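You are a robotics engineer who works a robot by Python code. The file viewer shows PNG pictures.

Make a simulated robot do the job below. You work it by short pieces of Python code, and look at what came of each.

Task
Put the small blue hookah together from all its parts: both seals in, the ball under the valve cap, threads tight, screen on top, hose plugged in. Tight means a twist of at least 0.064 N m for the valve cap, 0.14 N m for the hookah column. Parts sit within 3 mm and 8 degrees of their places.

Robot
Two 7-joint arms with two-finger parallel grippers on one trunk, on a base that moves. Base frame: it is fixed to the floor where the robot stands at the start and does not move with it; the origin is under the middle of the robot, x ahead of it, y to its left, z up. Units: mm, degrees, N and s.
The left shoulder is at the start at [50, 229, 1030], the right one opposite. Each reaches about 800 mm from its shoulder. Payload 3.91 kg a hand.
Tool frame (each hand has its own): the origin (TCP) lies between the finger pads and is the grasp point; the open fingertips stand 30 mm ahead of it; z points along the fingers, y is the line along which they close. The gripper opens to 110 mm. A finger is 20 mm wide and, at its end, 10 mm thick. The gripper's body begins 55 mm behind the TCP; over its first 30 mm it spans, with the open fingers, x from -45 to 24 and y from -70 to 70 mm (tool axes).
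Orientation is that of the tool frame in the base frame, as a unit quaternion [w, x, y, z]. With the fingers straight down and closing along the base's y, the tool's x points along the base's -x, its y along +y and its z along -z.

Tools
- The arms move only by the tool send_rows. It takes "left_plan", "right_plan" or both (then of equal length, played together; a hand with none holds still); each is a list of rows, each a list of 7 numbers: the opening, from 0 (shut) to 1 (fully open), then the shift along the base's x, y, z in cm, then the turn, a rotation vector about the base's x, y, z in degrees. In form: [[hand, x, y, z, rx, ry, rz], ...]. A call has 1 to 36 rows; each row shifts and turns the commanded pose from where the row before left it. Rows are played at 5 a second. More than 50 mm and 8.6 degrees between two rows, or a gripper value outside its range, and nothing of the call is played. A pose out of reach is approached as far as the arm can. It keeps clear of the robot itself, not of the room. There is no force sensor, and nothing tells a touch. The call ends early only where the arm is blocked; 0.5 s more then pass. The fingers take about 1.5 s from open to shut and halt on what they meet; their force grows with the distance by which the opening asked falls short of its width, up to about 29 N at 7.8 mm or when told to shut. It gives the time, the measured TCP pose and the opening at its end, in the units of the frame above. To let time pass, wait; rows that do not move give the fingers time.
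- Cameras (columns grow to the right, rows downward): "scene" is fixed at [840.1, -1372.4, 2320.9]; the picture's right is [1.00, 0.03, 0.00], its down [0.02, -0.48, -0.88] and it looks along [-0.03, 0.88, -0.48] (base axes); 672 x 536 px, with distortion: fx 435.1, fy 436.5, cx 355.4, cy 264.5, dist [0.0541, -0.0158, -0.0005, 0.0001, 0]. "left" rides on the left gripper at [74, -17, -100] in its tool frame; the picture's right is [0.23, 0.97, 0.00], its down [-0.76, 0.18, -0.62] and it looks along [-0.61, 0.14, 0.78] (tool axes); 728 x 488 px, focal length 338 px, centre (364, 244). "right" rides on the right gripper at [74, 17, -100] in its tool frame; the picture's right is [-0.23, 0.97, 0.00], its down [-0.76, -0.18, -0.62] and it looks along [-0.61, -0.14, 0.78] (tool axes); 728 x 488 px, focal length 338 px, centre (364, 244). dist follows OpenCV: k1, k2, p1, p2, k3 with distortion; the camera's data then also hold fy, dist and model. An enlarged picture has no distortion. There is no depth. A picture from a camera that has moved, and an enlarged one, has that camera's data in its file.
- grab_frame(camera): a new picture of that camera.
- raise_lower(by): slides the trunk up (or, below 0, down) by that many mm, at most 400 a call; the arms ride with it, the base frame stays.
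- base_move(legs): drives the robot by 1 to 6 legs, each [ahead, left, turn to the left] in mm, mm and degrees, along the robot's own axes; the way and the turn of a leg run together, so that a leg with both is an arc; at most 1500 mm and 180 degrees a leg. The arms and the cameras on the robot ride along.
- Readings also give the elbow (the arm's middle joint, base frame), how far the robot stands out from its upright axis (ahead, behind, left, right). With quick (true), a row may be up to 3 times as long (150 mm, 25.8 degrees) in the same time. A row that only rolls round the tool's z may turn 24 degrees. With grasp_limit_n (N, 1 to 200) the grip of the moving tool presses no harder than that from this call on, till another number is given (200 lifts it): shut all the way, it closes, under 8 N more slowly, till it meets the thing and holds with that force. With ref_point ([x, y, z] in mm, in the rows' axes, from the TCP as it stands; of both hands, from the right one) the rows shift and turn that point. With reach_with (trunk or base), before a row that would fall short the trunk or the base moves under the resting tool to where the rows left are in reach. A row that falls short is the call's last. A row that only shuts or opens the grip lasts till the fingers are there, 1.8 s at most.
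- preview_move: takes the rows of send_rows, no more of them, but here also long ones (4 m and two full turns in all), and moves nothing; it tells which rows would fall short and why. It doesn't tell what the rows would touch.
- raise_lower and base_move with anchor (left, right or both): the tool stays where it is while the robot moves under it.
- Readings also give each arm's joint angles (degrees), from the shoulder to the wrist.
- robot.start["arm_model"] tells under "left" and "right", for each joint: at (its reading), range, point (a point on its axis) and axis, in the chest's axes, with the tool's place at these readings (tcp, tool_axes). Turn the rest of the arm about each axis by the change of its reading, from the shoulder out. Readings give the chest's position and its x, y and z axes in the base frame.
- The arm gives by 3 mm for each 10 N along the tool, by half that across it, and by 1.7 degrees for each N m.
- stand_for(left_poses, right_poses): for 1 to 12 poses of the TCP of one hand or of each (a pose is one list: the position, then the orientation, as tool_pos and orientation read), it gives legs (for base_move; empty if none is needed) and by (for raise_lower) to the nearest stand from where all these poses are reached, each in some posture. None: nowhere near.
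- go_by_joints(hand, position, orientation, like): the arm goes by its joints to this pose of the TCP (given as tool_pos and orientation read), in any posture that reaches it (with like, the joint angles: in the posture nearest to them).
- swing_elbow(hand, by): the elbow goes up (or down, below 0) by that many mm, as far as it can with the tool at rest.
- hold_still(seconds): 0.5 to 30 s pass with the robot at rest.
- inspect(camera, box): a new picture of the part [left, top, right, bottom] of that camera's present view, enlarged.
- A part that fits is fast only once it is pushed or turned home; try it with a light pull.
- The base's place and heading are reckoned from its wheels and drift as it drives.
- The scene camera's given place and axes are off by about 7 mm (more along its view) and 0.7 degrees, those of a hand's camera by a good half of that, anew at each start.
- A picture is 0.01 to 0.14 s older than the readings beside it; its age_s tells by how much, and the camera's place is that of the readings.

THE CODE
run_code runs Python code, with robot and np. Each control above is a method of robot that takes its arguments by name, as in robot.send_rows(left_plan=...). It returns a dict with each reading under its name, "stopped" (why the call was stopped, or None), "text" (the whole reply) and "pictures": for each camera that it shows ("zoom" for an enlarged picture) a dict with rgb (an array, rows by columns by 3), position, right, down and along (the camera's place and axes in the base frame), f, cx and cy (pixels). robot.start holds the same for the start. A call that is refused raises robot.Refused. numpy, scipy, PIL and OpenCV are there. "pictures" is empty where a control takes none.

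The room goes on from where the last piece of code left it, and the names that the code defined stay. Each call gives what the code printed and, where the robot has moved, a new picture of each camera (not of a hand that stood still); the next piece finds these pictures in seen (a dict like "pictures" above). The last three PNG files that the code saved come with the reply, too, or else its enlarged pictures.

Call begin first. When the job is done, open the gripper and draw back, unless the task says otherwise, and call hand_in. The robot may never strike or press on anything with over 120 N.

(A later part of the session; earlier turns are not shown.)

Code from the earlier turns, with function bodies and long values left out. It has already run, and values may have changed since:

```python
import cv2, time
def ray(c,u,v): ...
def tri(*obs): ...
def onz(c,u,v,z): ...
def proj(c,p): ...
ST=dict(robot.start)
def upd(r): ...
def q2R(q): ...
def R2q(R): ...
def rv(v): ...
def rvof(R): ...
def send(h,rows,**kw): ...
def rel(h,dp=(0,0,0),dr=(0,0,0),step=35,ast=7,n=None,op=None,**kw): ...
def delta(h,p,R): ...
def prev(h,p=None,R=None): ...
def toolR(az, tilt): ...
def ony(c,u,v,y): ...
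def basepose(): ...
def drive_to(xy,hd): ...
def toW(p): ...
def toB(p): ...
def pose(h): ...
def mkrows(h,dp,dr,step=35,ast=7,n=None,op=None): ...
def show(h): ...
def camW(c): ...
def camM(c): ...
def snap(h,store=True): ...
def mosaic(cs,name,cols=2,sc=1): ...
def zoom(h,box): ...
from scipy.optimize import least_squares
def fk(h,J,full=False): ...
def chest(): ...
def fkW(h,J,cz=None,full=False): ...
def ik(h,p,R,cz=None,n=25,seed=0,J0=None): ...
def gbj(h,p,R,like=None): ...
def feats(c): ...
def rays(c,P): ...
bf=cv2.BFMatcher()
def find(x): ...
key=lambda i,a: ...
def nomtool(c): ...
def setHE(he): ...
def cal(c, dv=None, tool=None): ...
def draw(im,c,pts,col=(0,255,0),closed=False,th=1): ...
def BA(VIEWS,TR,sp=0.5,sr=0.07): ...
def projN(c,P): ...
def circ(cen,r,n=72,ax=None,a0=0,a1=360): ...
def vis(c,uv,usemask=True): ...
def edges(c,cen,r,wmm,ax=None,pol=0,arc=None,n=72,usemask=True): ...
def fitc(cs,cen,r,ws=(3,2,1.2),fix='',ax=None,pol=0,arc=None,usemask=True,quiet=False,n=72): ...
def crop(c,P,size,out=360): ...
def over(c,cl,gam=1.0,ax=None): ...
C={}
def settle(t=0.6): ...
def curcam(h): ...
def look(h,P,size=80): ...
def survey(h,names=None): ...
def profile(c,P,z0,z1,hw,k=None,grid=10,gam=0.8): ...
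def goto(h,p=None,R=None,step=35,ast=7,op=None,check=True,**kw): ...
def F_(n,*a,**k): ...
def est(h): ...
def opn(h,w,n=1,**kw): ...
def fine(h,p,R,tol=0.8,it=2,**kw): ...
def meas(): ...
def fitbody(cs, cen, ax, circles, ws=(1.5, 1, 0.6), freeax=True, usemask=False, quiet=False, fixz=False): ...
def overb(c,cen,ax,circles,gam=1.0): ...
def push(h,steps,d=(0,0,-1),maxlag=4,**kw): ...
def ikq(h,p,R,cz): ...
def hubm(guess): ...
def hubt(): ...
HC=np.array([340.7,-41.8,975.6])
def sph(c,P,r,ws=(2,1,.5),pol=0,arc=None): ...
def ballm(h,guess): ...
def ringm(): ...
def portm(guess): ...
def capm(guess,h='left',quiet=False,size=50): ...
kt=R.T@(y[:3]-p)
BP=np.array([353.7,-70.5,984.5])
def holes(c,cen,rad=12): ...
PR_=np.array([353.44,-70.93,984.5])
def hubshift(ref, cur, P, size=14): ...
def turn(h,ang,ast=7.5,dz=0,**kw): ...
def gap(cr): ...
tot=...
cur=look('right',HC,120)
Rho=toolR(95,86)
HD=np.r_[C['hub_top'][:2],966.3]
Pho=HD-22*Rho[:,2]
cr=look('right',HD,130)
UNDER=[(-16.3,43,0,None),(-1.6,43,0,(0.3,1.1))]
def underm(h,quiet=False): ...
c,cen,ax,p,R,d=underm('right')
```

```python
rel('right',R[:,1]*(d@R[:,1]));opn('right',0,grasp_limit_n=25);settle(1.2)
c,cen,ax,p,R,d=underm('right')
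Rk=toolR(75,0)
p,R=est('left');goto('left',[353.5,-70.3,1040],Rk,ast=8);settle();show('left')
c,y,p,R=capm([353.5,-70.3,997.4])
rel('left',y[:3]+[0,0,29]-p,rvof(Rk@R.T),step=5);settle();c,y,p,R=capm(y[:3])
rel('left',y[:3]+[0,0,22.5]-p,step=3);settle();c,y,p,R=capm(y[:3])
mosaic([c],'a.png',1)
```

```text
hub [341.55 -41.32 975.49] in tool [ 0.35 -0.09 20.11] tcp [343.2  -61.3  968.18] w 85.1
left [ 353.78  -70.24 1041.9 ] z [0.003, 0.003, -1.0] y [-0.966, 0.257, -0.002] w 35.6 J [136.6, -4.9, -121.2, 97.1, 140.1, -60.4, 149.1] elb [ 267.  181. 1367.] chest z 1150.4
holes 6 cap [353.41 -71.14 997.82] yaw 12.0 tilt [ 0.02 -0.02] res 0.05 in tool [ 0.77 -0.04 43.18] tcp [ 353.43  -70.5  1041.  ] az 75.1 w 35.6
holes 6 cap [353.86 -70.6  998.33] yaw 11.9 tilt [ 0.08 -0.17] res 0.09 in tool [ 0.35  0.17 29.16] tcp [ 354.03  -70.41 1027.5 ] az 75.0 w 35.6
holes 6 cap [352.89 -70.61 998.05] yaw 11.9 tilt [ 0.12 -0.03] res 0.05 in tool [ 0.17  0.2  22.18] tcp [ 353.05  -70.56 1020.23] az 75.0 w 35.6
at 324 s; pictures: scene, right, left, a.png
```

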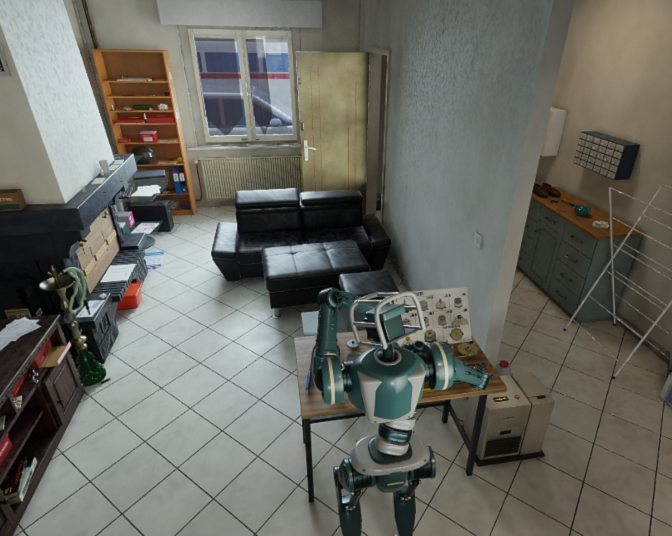

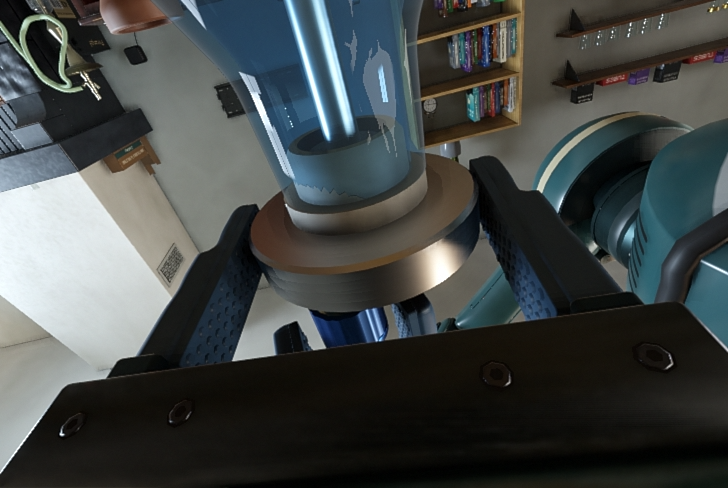

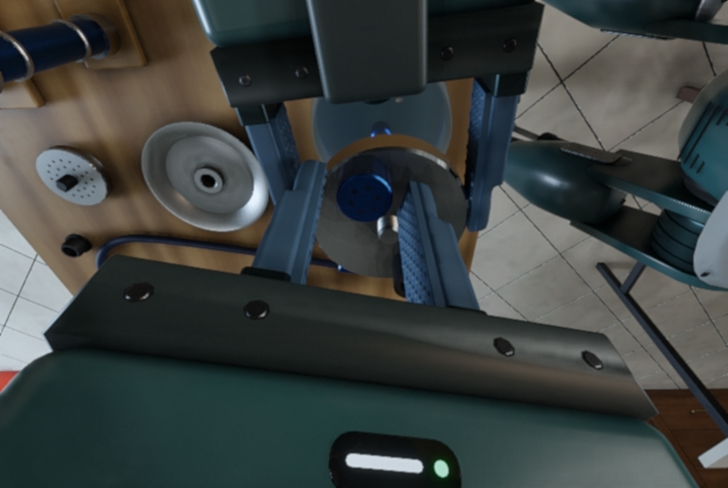

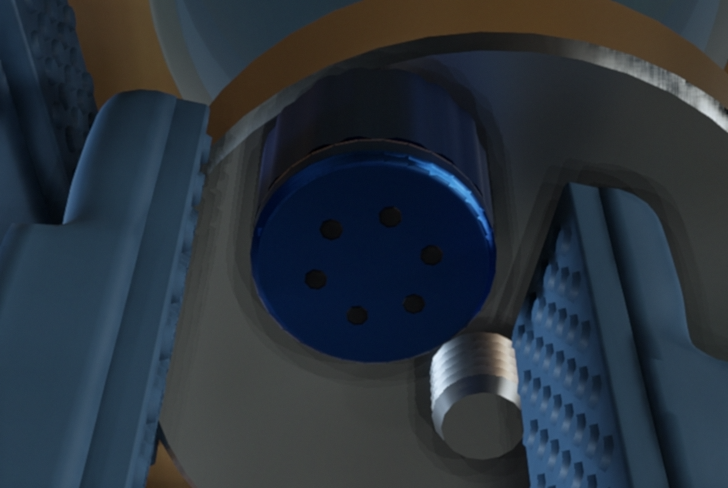

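```python
rel('left',0.45*R[:,1]);opn('left',0,grasp_limit_n=12);settle(1.2);c,y,p,R=capm(y[:3]);kt=R.T@(y[:3]-p)
rel('left',(0,0,-0.7))
def capturn(n,ang=20):
    global y,tot,c
    for k in range(n):
        if ST['left_joint angles'][6]-ang<-166: print('end of stroke');return False
        y0=y[3];turn('left',-ang,ast=5,dz=-1.2*ang/360);settle();p,R=est('left');c,y,p,R=capm(p+R@kt,quiet=True)
        dy=(y0-y[3]+15)%60-15;tot+=dy
        print('tot %.0f step %.1f'%(tot,dy),'cap',y[:3],'tool',R.T@(y[:3]-p),'az %.1f'%np.degrees(np.arctan2(-R[1,0],-R[0,0])),'w',ST['left_grip_width'],'J7',ST['left_joint angles'][6])
        if dy<ang*0.5: return True
    return False
capturn(16)
mosaic([c],'a.png',1)
```

```text
holes 6 cap [352.86 -70.97 998.04] yaw 11.9 tilt [ 0.39 -0.09] res 0.10 in tool [ 0.18 -0.25 22.55] tcp [ 352.63  -70.66 1020.59] az 75.0 w 24.4
tot 312 step 19.9 cap [352.88 -70.87 998.04] tool [ 0.2  -0.25 22.32] az 55.1 w 24.4 J7 133.1
tot 332 step 19.9 cap [353.15 -71.51 997.65] tool [ 0.17 -0.24 22.3 ] az 35.2 w 24.4 J7 116.5
tot 352 step 20.0 cap [352.44 -71.49 997.64] tool [ 0.25 -0.24 22.05] az 15.1 w 24.4 J7 98.3
tot 372 step 20.2 cap [352.58 -70.79 998.34] tool [ 0.22 -0.26 22.01] az -5.1 w 24.4 J7 80.2
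tot 392 step 19.8 cap [352.26 -70.76 998.07] tool [ 0.26 -0.26 21.95] az -24.9 w 24.4 J7 61.8
tot 412 step 20.4 cap [352.41 -70.68 996.64] tool [ 0.22 -0.25 22.03] az -45.2 w 24.4 J7 42.9
tot 432 step 20.1 cap [352.55 -70.62 996.94] tool [ 0.25 -0.25 22.  ] az -65.2 w 24.4 J7 24.1
tot 452 step 19.7 cap [352.51 -70.49 997.7 ] tool [ 0.29 -0.27 21.99] az -85.0 w 24.4 J7 4.8
tot 472 step 20.2 cap [353.22 -70.67 996.94] tool [ 0.15 -0.27 22.25] az -105.2 w 24.4 J7 -14.4
tot 492 step 19.7 cap [352.84 -70.36 996.9 ] tool [ 0.29 -0.28 22.  ] az -124.9 w 24.4 J7 -33.3
tot 512 step 20.1 cap [353.29 -70.11 996.91] tool [ 0.31 -0.32 21.91] az -144.9 w 24.4 J7 -53.1
tot 532 step 20.1 cap [353.59 -69.91 996.32] tool [ 0.22 -0.25 22.04] az -165.0 w 24.4 J7 -72.3
tot 552 step 19.9 cap [352.78 -70.78 996.71] tool [ 0.23 -0.25 22.06] az 175.1 w 24.4 J7 -92.0
tot 572 step 20.1 cap [353.26 -70.75 997.03] tool [ 0.21 -0.22 22.07] az 155.1 w 24.4 J7 -111.9
tot 592 step 20.3 cap [353.58 -70.74 996.58] tool [ 0.21 -0.26 21.97] az 134.7 w 24.4 J7 -132.1
tot 612 step 19.7 cap [353.49 -71.1  996.35] tool [ 0.18 -0.28 21.91] az 115.1 w 24.4 J7 -151.3
at 355 s; pictures: scene, left, a.png
```

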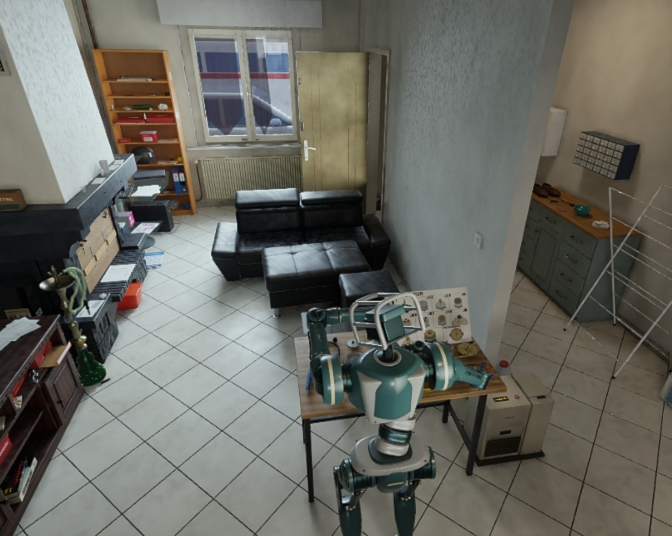

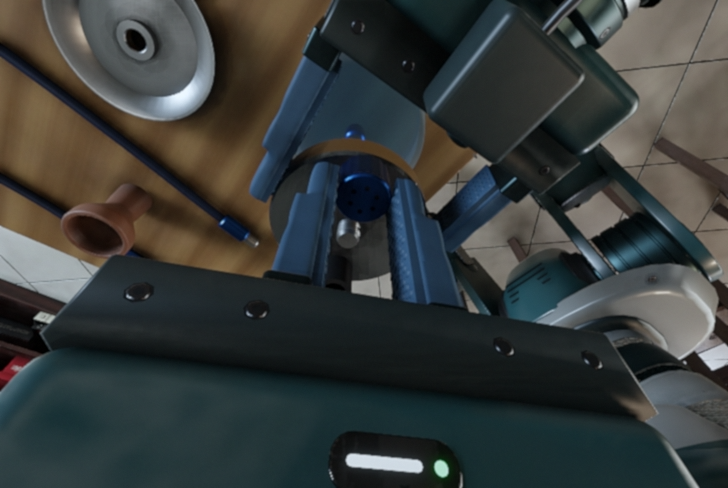

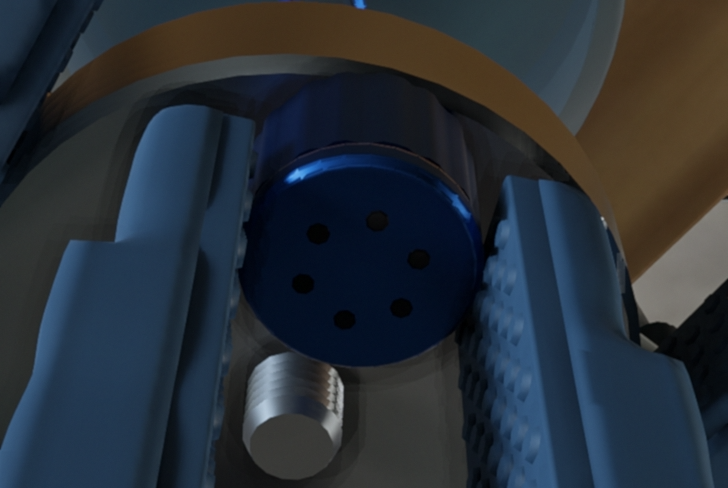

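```python
def regrip_cap(F=12,az=75):
    global y,kt,c
    opn('left',35);settle(0.8);rel('left',(0,0,22),step=8)
    p,R=est('left');a=np.degrees(np.arctan2(-R[1,0],-R[0,0]));J=ST['left_joint angles'][6]
    da=(az-a)%360
    turn('left',da,ast=8);settle();Rk=toolR(az,0)
    c,y,p,R=capm(y[:3],quiet=True)
    rel('left',y[:3]+[0,0,28]-p,rvof(Rk@R.T),step=5);settle();c,y,p,R=capm(y[:3],quiet=True)
    rel('left',y[:3]+[0,0,22.5]-p,step=3);settle();c,y,p,R=capm(y[:3])
    d=y[:3]-p;d[2]=0;d=d+0.25*R[:,1]
    if np.linalg.norm(d)>0.4: rel('left',d)
    opn('left',0,grasp_limit_n=F);settle(1.2);c,y,p,R=capm(y[:3]);kt=R.T@(y[:3]-p)
    rel('left',(0,0,-0.5))
regrip_cap();capturn(16)
mosaic([c],'a.png',1)
```

```text
holes 6 cap [353.07 -72.04 997.11] yaw 52.1 tilt [0.29 0.1 ] res 0.05 in tool [ 0.32 -0.15 21.54] tcp [ 353.08  -71.65 1018.65] az 75.0 w 35.6
holes 6 cap [353.45 -71.21 996.84] yaw 52.1 tilt [0.25 0.02] res 0.05 in tool [-0.56 -0.23 22.47] tcp [ 353.16  -71.76 1019.31] az 75.0 w 24.2
tot 632 step 19.8 cap [353.01 -71.03 997.09] tool [-0.39 -0.27 22.18] az 55.0 w 24.2 J7 132.4
tot 652 step 20.1 cap [353.26 -71.39 997.03] tool [-0.45 -0.27 22.26] az 34.8 w 24.2 J7 115.1
tot 671 step 19.6 cap [352.44 -71.36 997.4 ] tool [-0.4  -0.28 22.17] az 15.1 w 24.2 J7 97.7
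tot 691 step 20.1 cap [352.5  -70.99 997.09] tool [-0.45 -0.28 22.21] az -5.0 w 24.2 J7 80.0
tot 711 step 19.9 cap [351.59 -70.61 997.36] tool [-0.42 -0.28 22.18] az -25.0 w 24.2 J7 61.7
tot 731 step 19.8 cap [352.46 -70.05 995.92] tool [-0.51 -0.26 22.27] az -44.8 w 24.2 J7 43.3
tot 751 step 20.1 cap [352.33 -70.32 996.25] tool [-0.47 -0.24 22.24] az -65.1 w 24.2 J7 23.9
tot 771 step 19.7 cap [352.05 -70.31 995.83] tool [-0.46 -0.26 22.21] az -84.9 w 24.2 J7 4.9
tot 791 step 20.3 cap [352.29 -69.68 995.9 ] tool [-0.63 -0.24 22.47] az -105.1 w 24.2 J7 -14.6
tot 811 step 19.7 cap [352.95 -69.88 996.68] tool [-0.44 -0.27 22.11] az -125.0 w 24.2 J7 -33.6
tot 831 step 20.1 cap [352.68 -69.86 996.59] tool [-0.46 -0.27 22.09] az -145.1 w 24.2 J7 -53.4
tot 851 step 19.8 cap [353.06 -69.81 995.88] tool [-0.52 -0.27 22.23] az -164.9 w 24.2 J7 -72.5
tot 871 step 19.9 cap [353.05 -70.48 996.67] tool [-0.39 -0.28 22.06] az 175.0 w 24.2 J7 -92.1
tot 891 step 20.1 cap [353.28 -71.21 996.25] tool [-0.27 -0.29 21.87] az 154.9 w 24.2 J7 -112.3
tot 911 step 19.8 cap [353.07 -70.7  995.41] tool [-0.31 -0.28 22.02] az 135.0 w 24.2 J7 -131.6
tot 931 step 19.9 cap [353.09 -70.35 995.9 ] tool [-0.21 -0.31 21.97] az 115.0 w 24.2 J7 -151.3
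at 401 s; pictures: scene, a.png
```

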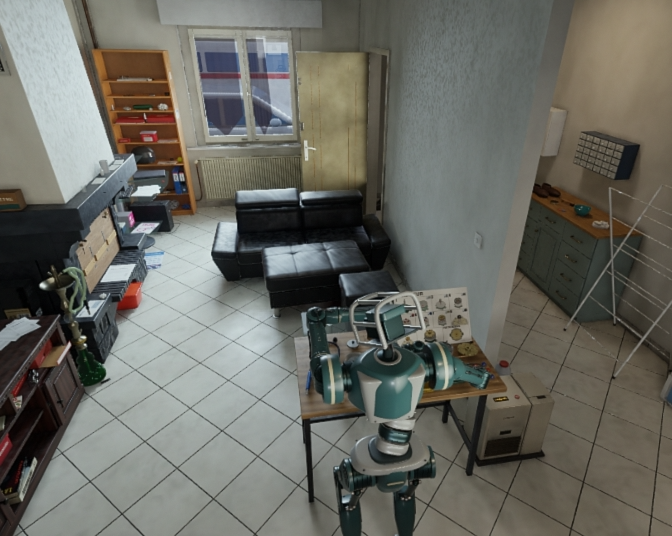

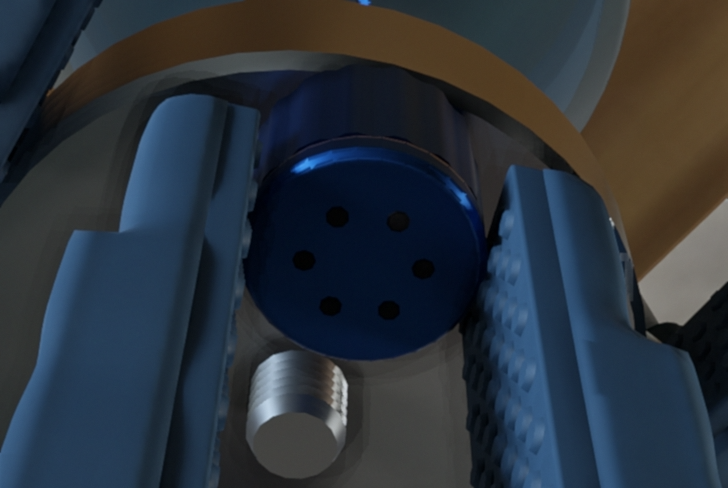

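```python
regrip_cap();print(capturn(21,15))
mosaic([c,look('right',[353,-70.5,982],50)],'a.png',2)
```

```text
holes 6 cap [353.55 -70.75 995.99] yaw 33.3 tilt [ 0.13 -0.04] res 0.05 in tool [-0.12 -0.06 20.99] tcp [ 353.49  -70.89 1016.98] az 75.1 w 35.2
holes 6 cap [353.78 -70.8  996.  ] yaw 33.2 tilt [0.07 0.21] res 0.14 in tool [-0.13 -0.24 21.09] tcp [ 353.58  -70.91 1017.09] az 75.1 w 24.2
tot 946 step 15.1 cap [353.5  -71.05 996.08] tool [-0.16 -0.25 21.16] az 60.0 w 24.2 J7 137.7
tot 960 step 14.8 cap [352.58 -70.83 995.5 ] tool [-0.21 -0.25 21.24] az 45.1 w 24.2 J7 125.3
tot 976 step 15.5 cap [353.4  -70.42 996.05] tool [-0.12 -0.25 21.09] az 29.7 w 24.2 J7 111.7
tot 990 step 14.5 cap [352.88 -70.02 995.64] tool [-0.06 -0.28 21.  ] az 15.2 w 24.2 J7 98.5
tot 1006 step 15.1 cap [353.25 -71.22 995.27] tool [-0.12 -0.27 21.1 ] az 0.1 w 24.2 J7 85.2
tot 1021 step 15.2 cap [352.98 -71.13 995.46] tool [-0.1  -0.28 21.08] az -15.0 w 24.2 J7 70.9
tot 1036 step 15.0 cap [352.68 -70.59 996.43] tool [ 0.02 -0.28 20.9 ] az -29.9 w 24.2 J7 57.3
tot 1051 step 14.9 cap [353.26 -71.05 995.71] tool [-0.07 -0.29 21.06] az -44.9 w 24.2 J7 43.3
tot 1066 step 15.2 cap [352.82 -70.92 995.65] tool [-0.08 -0.28 21.11] az -59.9 w 24.2 J7 29.1
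tot 1080 step 14.5 cap [352.76 -69.95 995.51] tool [-0.09 -0.28 21.1 ] az -74.6 w 24.2 J7 15.0
tot 1084 step 3.3 cap [352.63 -70.05 995.38] tool [ 0.29 -0.28 21.16] az -89.5 w 24.6 J7 0.9
True
at 436 s; pictures: scene, left, a.png
```

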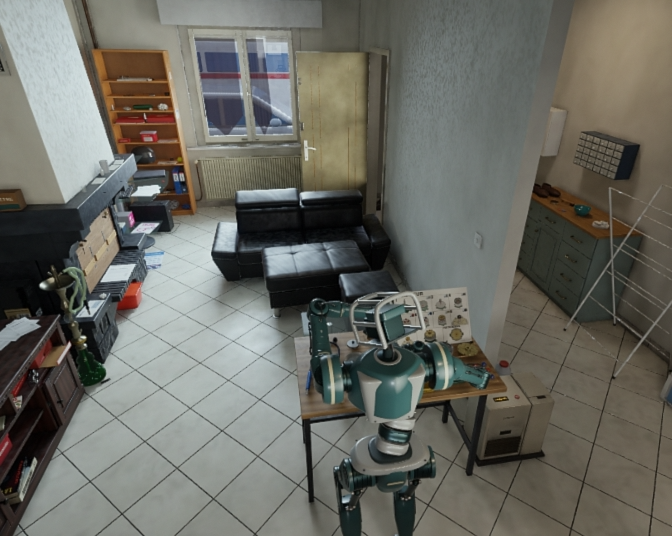

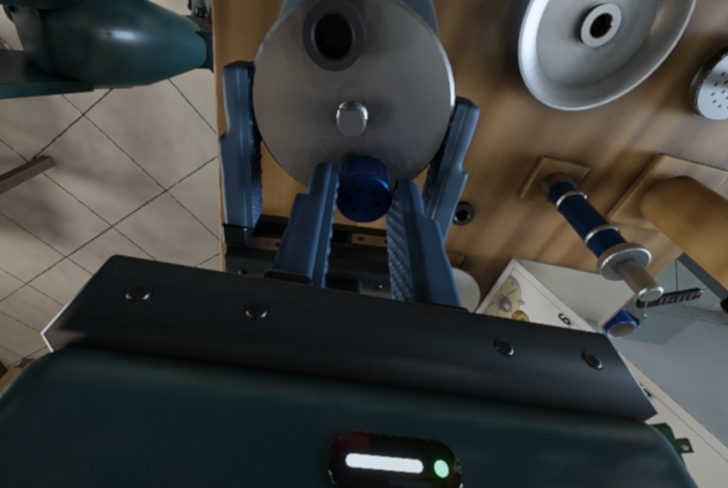

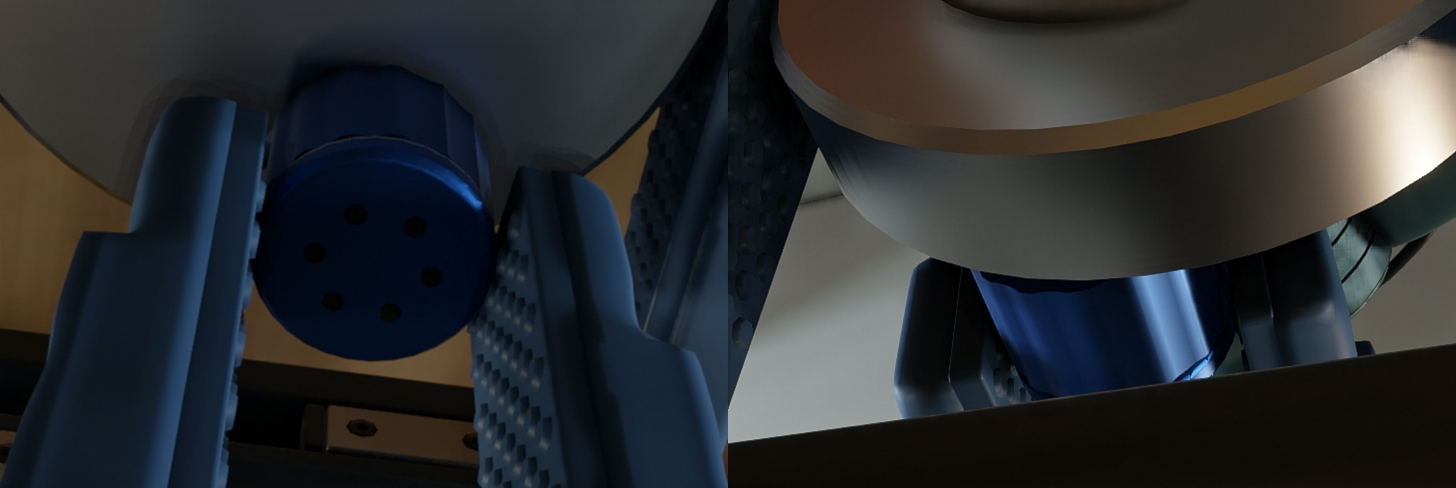

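```python
def azof(R): return np.degrees(np.arctan2(-R[1,0],-R[0,0]))
def camrot(a,b):
    # rigid turn (deg, about the vertical) of the hand between two full pictures, from far background features
    fa,fb=feats(a),feats(b);ms=bf.knnMatch(fa[1],fb[1],k=2);g=np.array([(m.queryIdx,m.trainIdx) for m,n in ms if m.distance<0.6*n.distance])
    ca=cal(a);A=np.array([onz(ca,*q,810) for q in fa[0][g[:,0]]])[:,:2];B=np.array([onz(ca,*q,810) for q in fb[0][g[:,1]]])[:,:2]
    ok=(np.linalg.norm(A-B,axis=1)>0.3)&(np.linalg.norm(A-B,axis=1)<8)&(A[:,0]>400)&(np.linalg.norm(A-[400,0],axis=1)<450)
    M,inl=cv2.estimateAffinePartial2D(A[ok],B[ok],ransacReprojThreshold=0.6)
    return -np.degrees(np.arctan2(M[1,0],M[0,0])),int(inl.sum())
capturn(1,12);a=snap('left',False);c,y1,p,R1=capm(y[:3])
opn('left',34);settle(1.0);b=snap('left',False);c,y2,p,R2=capm(y[:3])
print('reading',azof(R1),azof(R2),'cap vs hand',(y1[3]-azof(R1))%60,(y2[3]-azof(R2))%60)
print(camrot(a,b))
```

```text
tot 1084 step 0.1 cap [353.04 -70.49 995.3 ] tool [ 0.88 -0.3  21.04] az -101.6 w 24.3 J7 -11.2
holes 6 cap [353.04 -70.52 995.27] yaw 0.1 tilt [-0.12  0.3 ] res 0.14 in tool [ 0.85 -0.29 21.07] tcp [ 353.3   -71.36 1016.34] az -101.6 w 24.3
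holes 6 cap [353.21 -70.5  995.26] yaw 0.2 tilt [-0.16  0.28] res 0.11 in tool [-0.12 -1.36 21.05] tcp [ 354.71  -70.6  1016.3 ] az -101.6 w 34.1
reading -101.64762602169861 -101.62848764616527 cap vs hand 41.79636756542892 41.866530845597964
(np.float64(0.08618821043333282), 42)
at 439 s; pictures: scene, left, 1020_zoom.png, 1023_zoom.png, 1028_zoom.png
```

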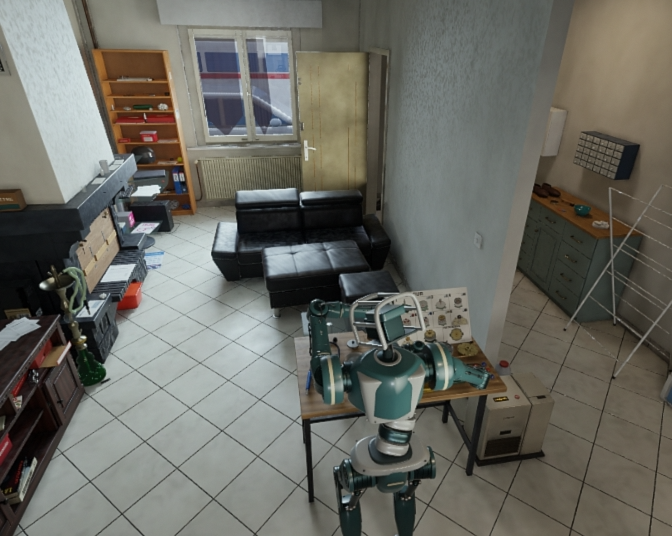

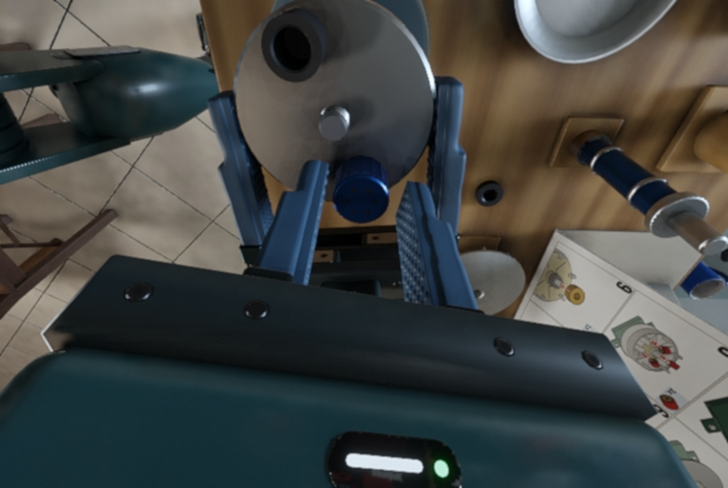

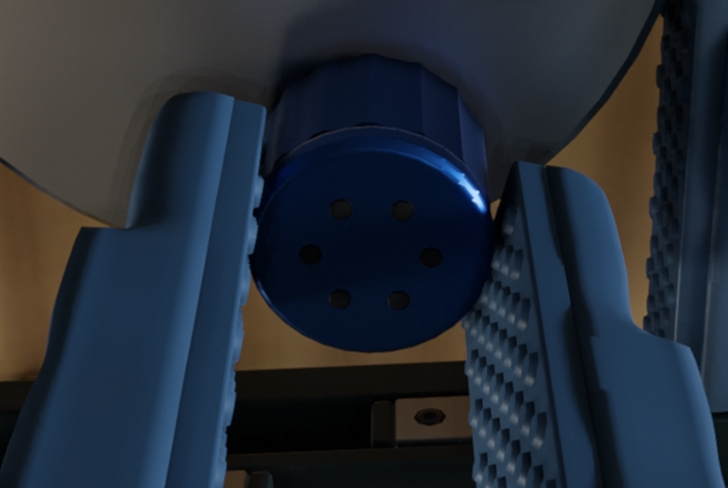

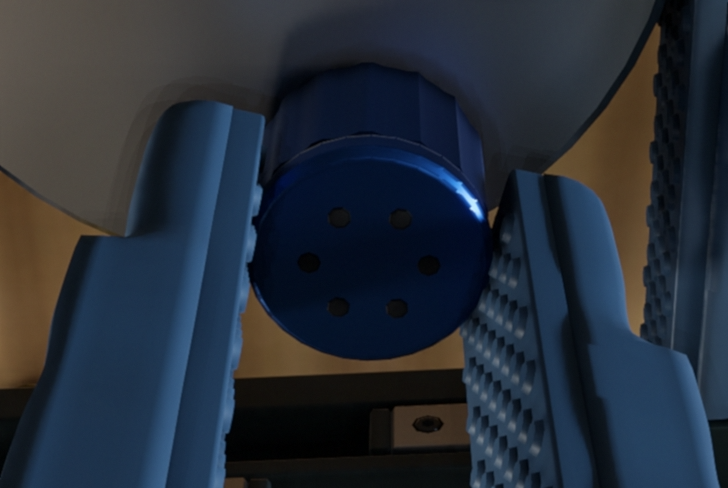

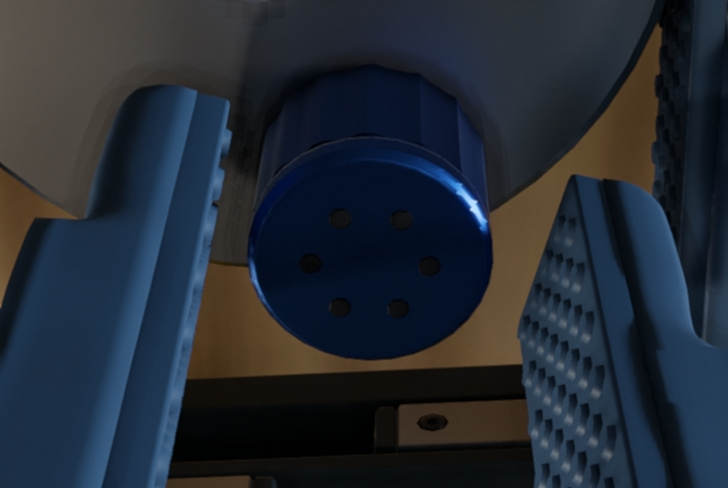

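```python
def relpose(a,b):
    fa,fb=feats(a),feats(b);ms=bf.knnMatch(fa[1],fb[1],k=2);g=np.array([(m.queryIdx,m.trainIdx) for m,n in ms if m.distance<0.6*n.distance])
    ca=cal(a);ua=fa[0][g[:,0]].astype(np.float32)
    ga,gb=[cv2.cvtColor(c['rgb'],cv2.COLOR_RGB2GRAY) for c in(a,b)]
    ub,st,er=cv2.calcOpticalFlowPyrLK(ga,gb,ua.reshape(-1,1,2),fb[0][g[:,1]].astype(np.float32).reshape(-1,1,2),winSize=(15,15),maxLevel=0,flags=cv2.OPTFLOW_USE_INITIAL_FLOW);ub=ub[:,0]
    P=[];U=[]
    for q,w,s in zip(ua,ub,st[:,0]):
        if not s or q[1]>255 or (250<q[0]<480 and q[1]>140): continue
        X=onz(ca,*q,803);o,d=ray(ca,*q)
        if d[2]>-0.2: continue
        if np.linalg.norm(onz(ca,*q,966)[:2]-HC[:2])<75: continue
        if not(222<X[0]<770 and -660<X[1]<320): X=onz(ca,*q,0)
        P.append(X);U.append(w)
    P=np.array(P);U=np.array(U);p0=ca['T'][0]
    f=lambda y:np.r_[(projN(ca,(P-p0-y[:3])@rv(y[3:])+p0)-U).ravel(),y[:3]*0.02,y[3:5]*0.2]
    s=least_squares(f,np.zeros(6),loss='cauchy',f_scale=1.0);s=least_squares(f,s.x,loss='cauchy',f_scale=0.15)
    return s.x,len(P)
print(relpose(a,b))
rel('left',(0,0,20),step=8);turn('left',45,ast=8);turn('left',-5,ast=3);settle();c,y,p,R=capm(y[:3])
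rel('left',y[:3]+[0,0,21.5]-p+0.27*R[:,1],step=5);settle();c,y,p,R=capm(y[:3])
d=y[:3]-p;d[2]=0;rel('left',d+0.27*R[:,1]);settle();c,y,p,R=capm(y[:3])
```

```text
(array([ 2.35,  0.16, -1.03,  0.04,  0.06,  0.  ]), 143)
holes 6 cap [352.27 -70.13 995.91] yaw 0.2 tilt [0.07 0.04] res 0.07 in tool [ 0.46  0.37 41.12] tcp [ 352.31  -70.78 1037.02] az -61.8 w 34.1
holes 6 cap [352.92 -70.97 995.36] yaw 0.3 tilt [0.05 0.24] res 0.14 in tool [-0.08 -0.65 21.37] tcp [ 353.52  -70.63 1016.73] az -61.7 w 34.1
holes 6 cap [352.96 -71.04 995.16] yaw 0.3 tilt [ 0.04 -0.04] res 0.12 in tool [-0.17 -0.65 21.57] tcp [ 353.52  -70.63 1016.73] az -61.7 w 34.1
at 445 s; pictures: scene, left, 1035_zoom.png, 1039_zoom.png, 1043_zoom.png
```

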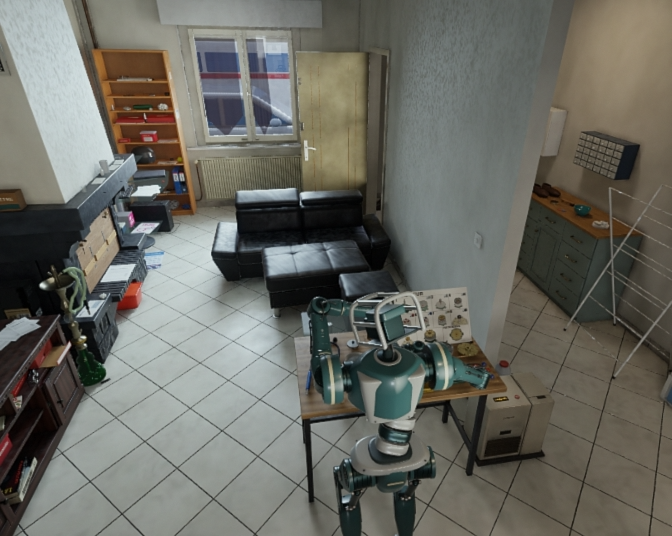

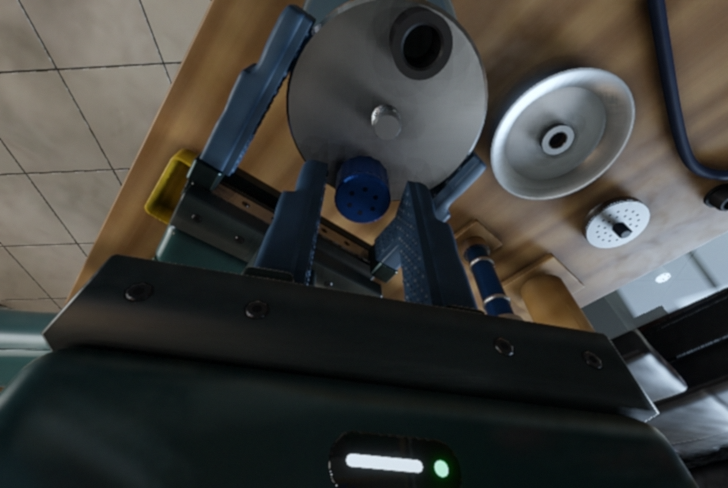

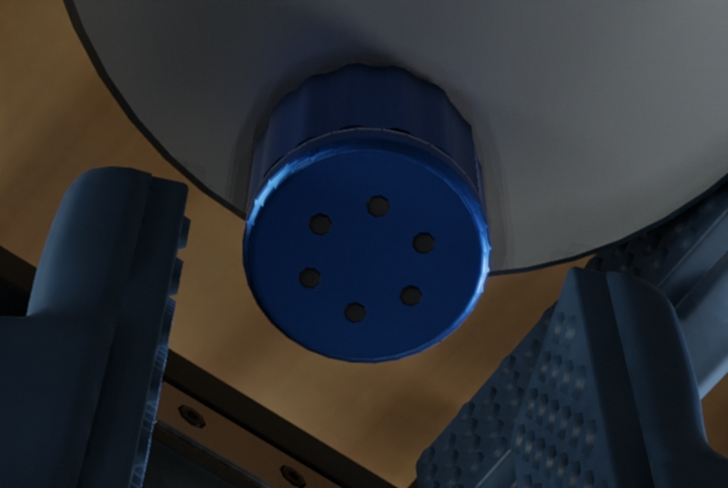

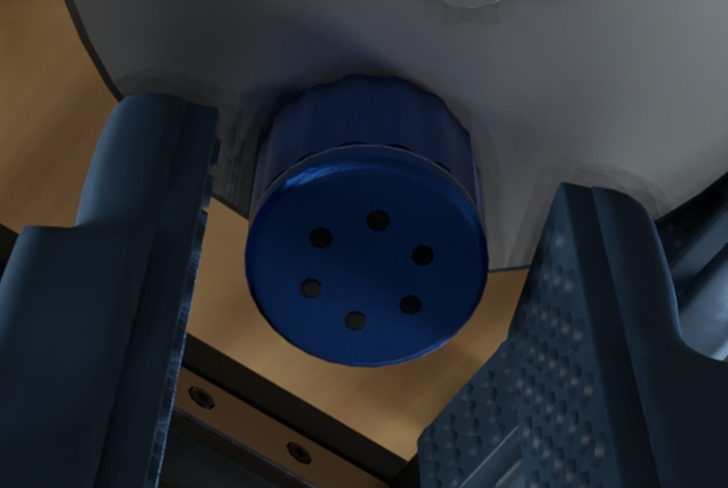

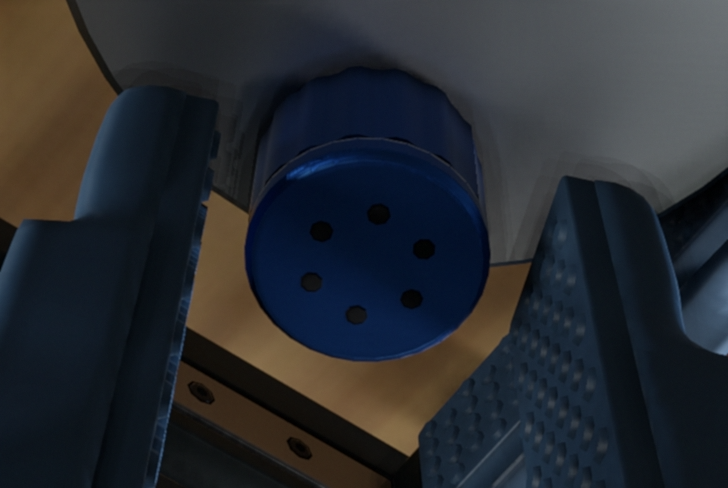

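```python
opn('left',0,grasp_limit_n=20);settle(1.2);c,y,p,R=capm(y[:3]);a=snap('left',False);az0=azof(R);cum=0
for s in(0.5,0.5,1,1,1,2):
    turn('left',-s);cum+=s;b=snap('left',False);x,n=relpose(a,b);c,y,p,R=capm(y[:3],quiet=True)
    print('cmd',cum,'real %.2f'%-x[5],'lag %.2f'%(cum+x[5]),'reading %.2f'%(az0-azof(R)),'cap yaw %.1f'%((y[3]+30)%60-30),x[:5],n,ST['left_grip_width'],ST['left_joint angles'][6],'right az %.2f'%np.degrees(np.arctan2(*pose('right')[1][1::-1,2])))
opn('left',34);settle(1.0);b=snap('left',False);x,n=relpose(a,b);c,y,p,R=capm(y[:3],quiet=True)
print('open: real %.2f'%-x[5],'reading %.2f'%(az0-azof(R)),'cap yaw %.1f'%((y[3]+30)%60-30),x[:5])
mosaic([c],'a.png',1)
```

```text
holes 6 cap [352.99 -71.02 995.29] yaw 0.3 tilt [ 0.11 -0.07] res 0.07 in tool [-0.14 -0.31 21.48] tcp [ 353.27  -70.79 1016.78] az -61.7 w 24.0
cmd 0.5 real 0.05 lag 0.45 reading 0.26 cap yaw 0.0 [ 0.07 -0.04  0.17 -0.    0.02] 87 24.0 27.0 right az 94.84
cmd 1.0 real 0.57 lag 0.43 reading 0.61 cap yaw 0.0 [ 0.32  0.25 -0.3  -0.08 -0.02] 58 24.0 26.7 right az 94.51
cmd 2.0 real 1.56 lag 0.44 reading 1.90 cap yaw -0.3 [-0.27  0.09 -0.57 -0.02 -0.1 ] 59 24.0 25.5 right az 94.67
cmd 3.0 real 2.76 lag 0.24 reading 2.80 cap yaw 0.2 [-1.09  0.5  -0.22 -0.29 -0.08] 48 24.0 24.2 right az 94.84
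cmd 4.0 real 3.11 lag 0.89 reading 3.70 cap yaw -0.6 [ 0.57  0.61 -2.97  0.06 -0.18] 43 24.0 23.8 right az 94.84
cmd 6.0 real 5.26 lag 0.74 reading 6.00 cap yaw -0.2 [ 4.07 -3.86 -9.17  0.48 -0.78] 39 24.0 21.6 right az 94.84
open: real 5.89 reading 6.11 cap yaw 0.3 [ 0.37 -0.82  2.11  0.21 -0.07]
at 452 s; pictures: scene, left, a.png
```

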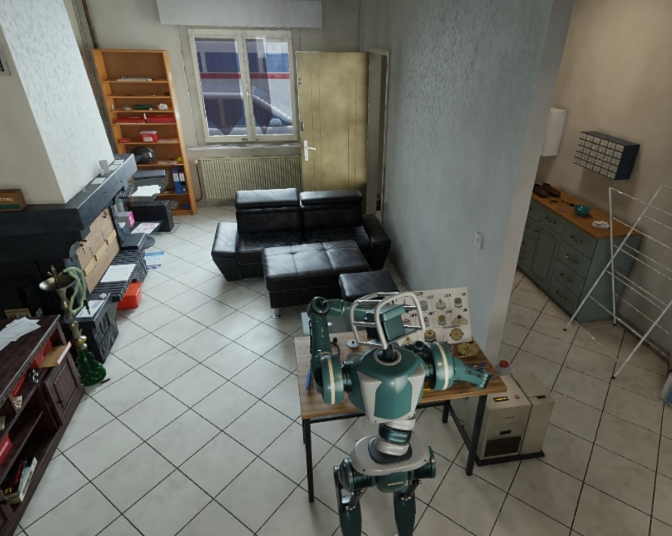

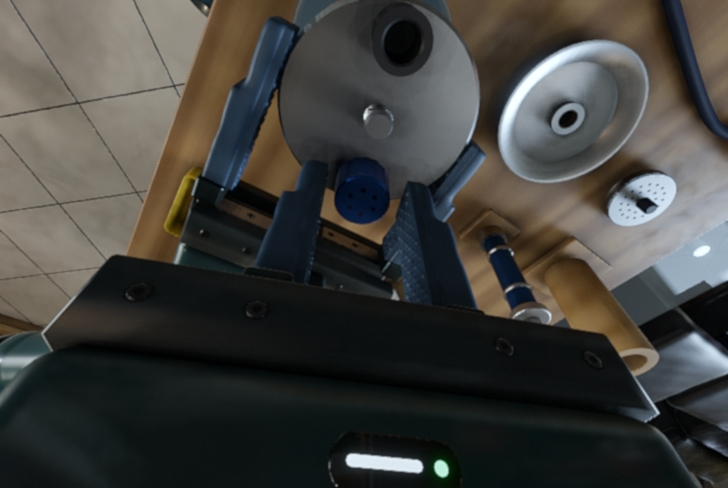

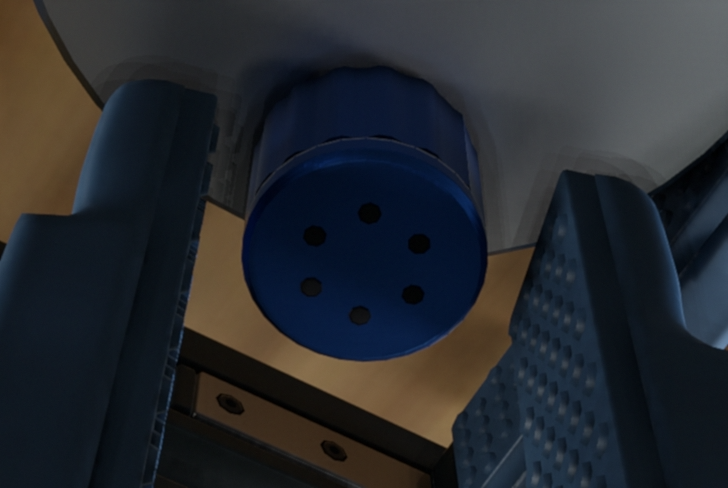

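```python
rel('left',(0,0,50),step=12)
goto('left',[350,120,1090],toolR(-80,10));goto('left',[345,150,1030],toolR(-90,48));settle();show('left')
opn('right',108);settle(0.8)
rel('right',-110*Rho[:,2],step=15)
goto('right',[400,-200,1080],toolR(70,50));goto('right',[470,-160,1080],toolR(20,5),op=60/110);show('right')
Rv=toolR(0,0);CO=np.array([566.8,-116.2,931.4])
goto('right',[CO[0]-3,CO[1],1015],Rv,step=20);settle();show('right')
c=look('right',CO+[0,0,0],110)
F_('col_fl',[c],CO,17,fix='zr',usemask=False,ws=(1.5,1,.5))
mosaic([over(c,[C['col_fl']]),look('left',HC+[0,0,5],110)],'a.png',2)
```

```text
left [ 345.04  147.21 1031.6 ] z [-0.005, -0.74, -0.673] y [1.0, -0.004, -0.002] w 34.1 J [95.6, 73.7, -94.2, 127.9, 125.1, -53.5, -47.5] elb [ 155.  520. 1157.] chest z 1149.6
right [ 469.03 -157.04 1080.  ] z [0.082, 0.029, -0.996] y [-0.339, 0.941, -0.0] w 60.4 J [92.6, 37.2, -70.9, 98.3, 91.8, -106.4, 41.4] elb [ 308. -404. 1165.] chest z 1146.4
right [ 565.39 -117.87 1014.1 ] z [-0.003, 0.0, -1.0] y [-0.004, 1.0, 0.0] w 60.4 J [91.3, 19.9, -80.6, 66.4, 87.2, -99.4, 46.1] elb [ 345. -314. 1156.] chest z 1146.7
col_fl fit [ 566.33 -117.41  931.4    17.  ] n 52 views 1 med 0.07
at 468 s; pictures: scene, right, left, a.png
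```

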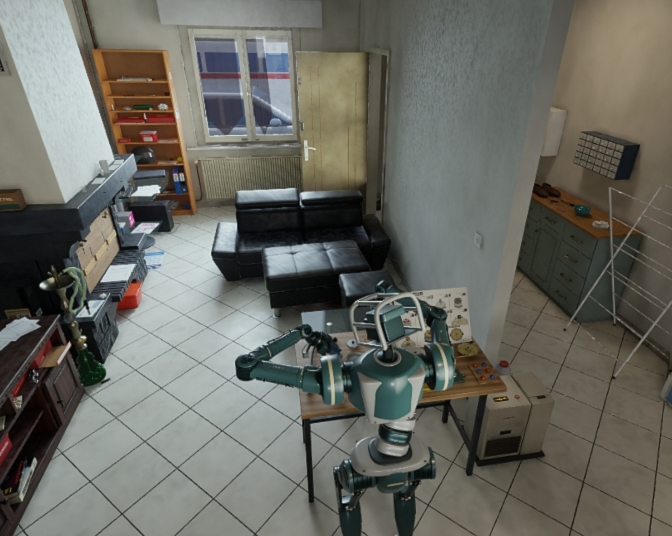

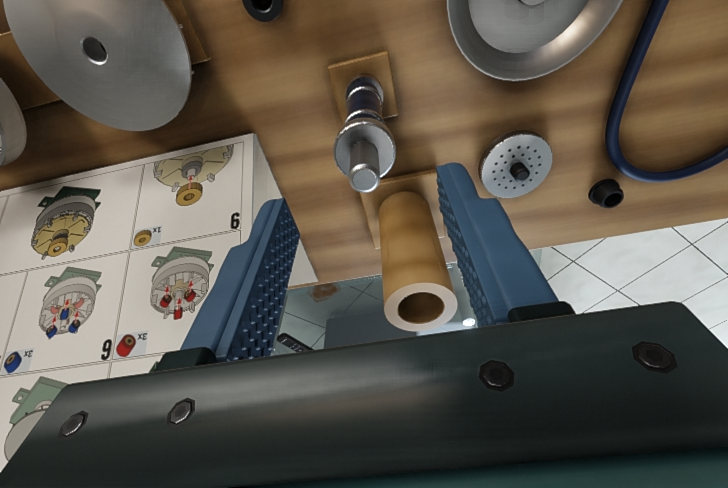

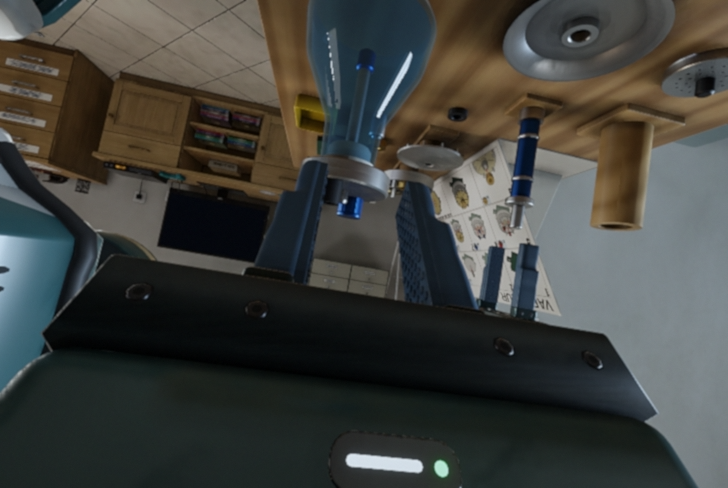

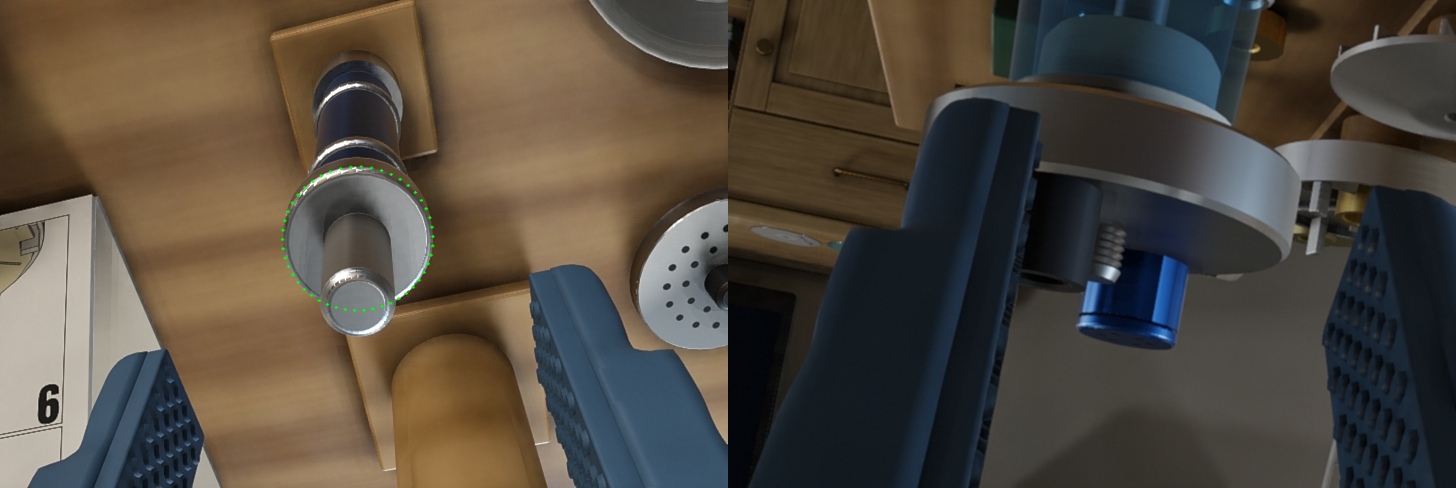

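```python
opn('left',110)
goto('left',[430,115,1030],toolR(-120,48));settle();show('left')
def colm(guess,quiet=False):
    p,R=est('right');c=look('right',np.array(guess)+[0,0,0],110)
    x=fitc([c],guess,16.0,fix='zr',usemask=False,ws=(1.2,.7,.4),quiet=True,n=120)
    if not quiet: print('flange',x[:3],'tool',R.T@(x[:3]-p),'tcp',p)
    return c,x,p,R
p,R=est('right');rel('right',np.r_[C['col_fl'][:2],965]-p,rvof(Rv@R.T),step=10,op=50/110);settle()
c,x,p,R=colm(C['col_fl'][:3])
rel('right',np.r_[x[:2],948]-p,step=6);settle()
c,x,p,R=colm(x[:3])
mosaic([over(c,[x,np.r_[x[:2],962.4,5.2]])],'a.png',1)
```

```text
left [ 427.48  115.72 1028.7 ] z [-0.373, -0.644, -0.668] y [0.867, -0.499, -0.003] w 110.0 J [93.9, 46.5, -93.7, 92.3, 139.8, -77.7, -80.0] elb [ 274.  439. 1159.] chest z 1146.7
flange [ 566.11 -116.69  931.4 ] tool [ 0.2  -0.32 33.42] tcp [ 566.32 -116.43  964.82]
flange [ 566.94 -116.53  931.4 ] tool [-1.82  1.11 16.27] tcp [ 565.11 -117.65  947.67]
at 475 s; pictures: scene, right, left, a.png
```

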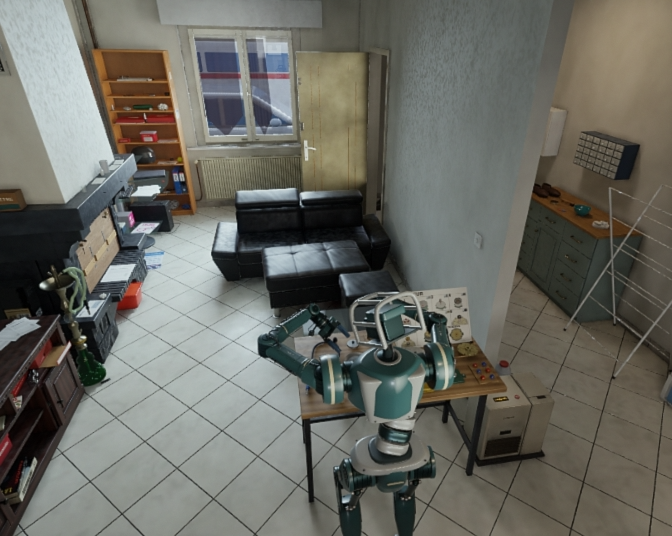

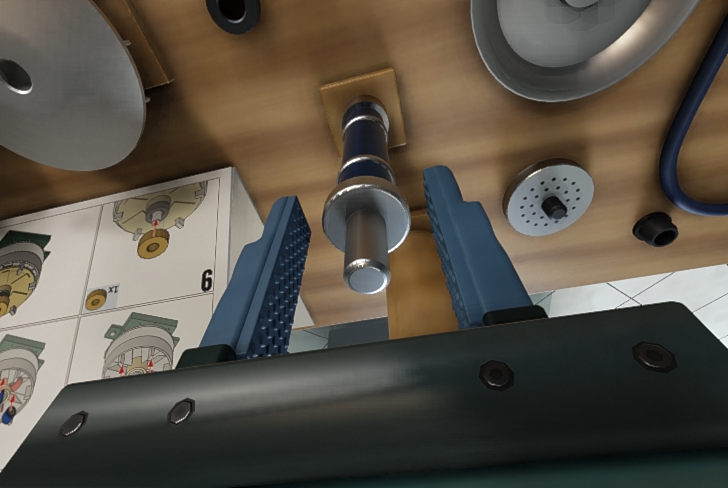

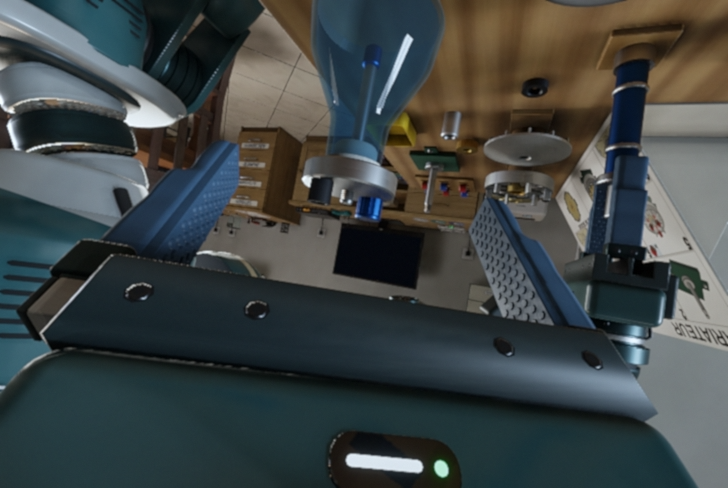

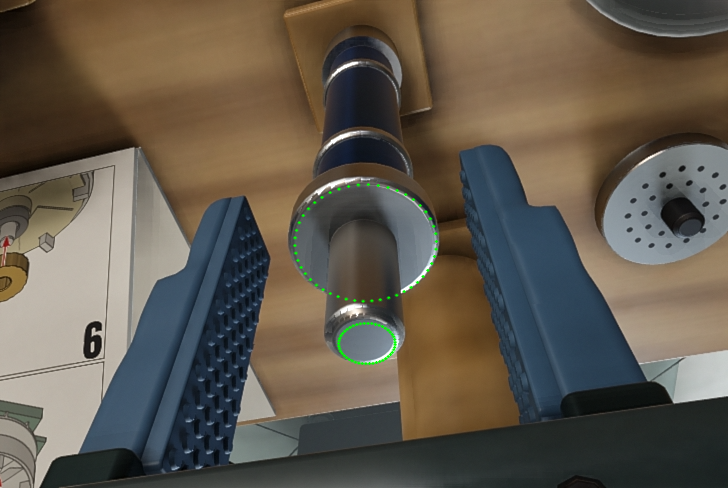

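```python
def spig(guess,r=4.7,fix='zr',quiet=False):
    p,R=est('right');c=look('right',np.array(guess)-[0,0,12],70)
    x=fitc([c],guess,r,fix=fix,usemask=False,ws=(.7,.5,.3),quiet=True,n=72)
    if not quiet: print('spigot',x,'tool',R.T@(x[:3]-p),'tcp',p,'w',ST['right_grip_width'])
    return c,x,p,R
c,x,p,R=spig(onz(c,366,344,962.4),4.7,'z');rs=x[3];c1=over(c,[x])
d=x[:3]-p;d[2]=0;rel('right',d);settle()
c,x,p,R=spig(x[:3],rs)
mosaic([c1,over(c,[x])],'a.png',2)
```

```text
spigot [ 566.58 -116.85  962.4     5.39] tool [ -1.46   0.84 -14.73] tcp [ 565.11 -117.65  947.67] w 49.9
spigot [ 566.86 -117.55  962.4     5.39] tool [  0.47   0.16 -14.61] tcp [ 567.34 -117.69  947.79] w 49.9
at 476 s; pictures: scene, a.png
```

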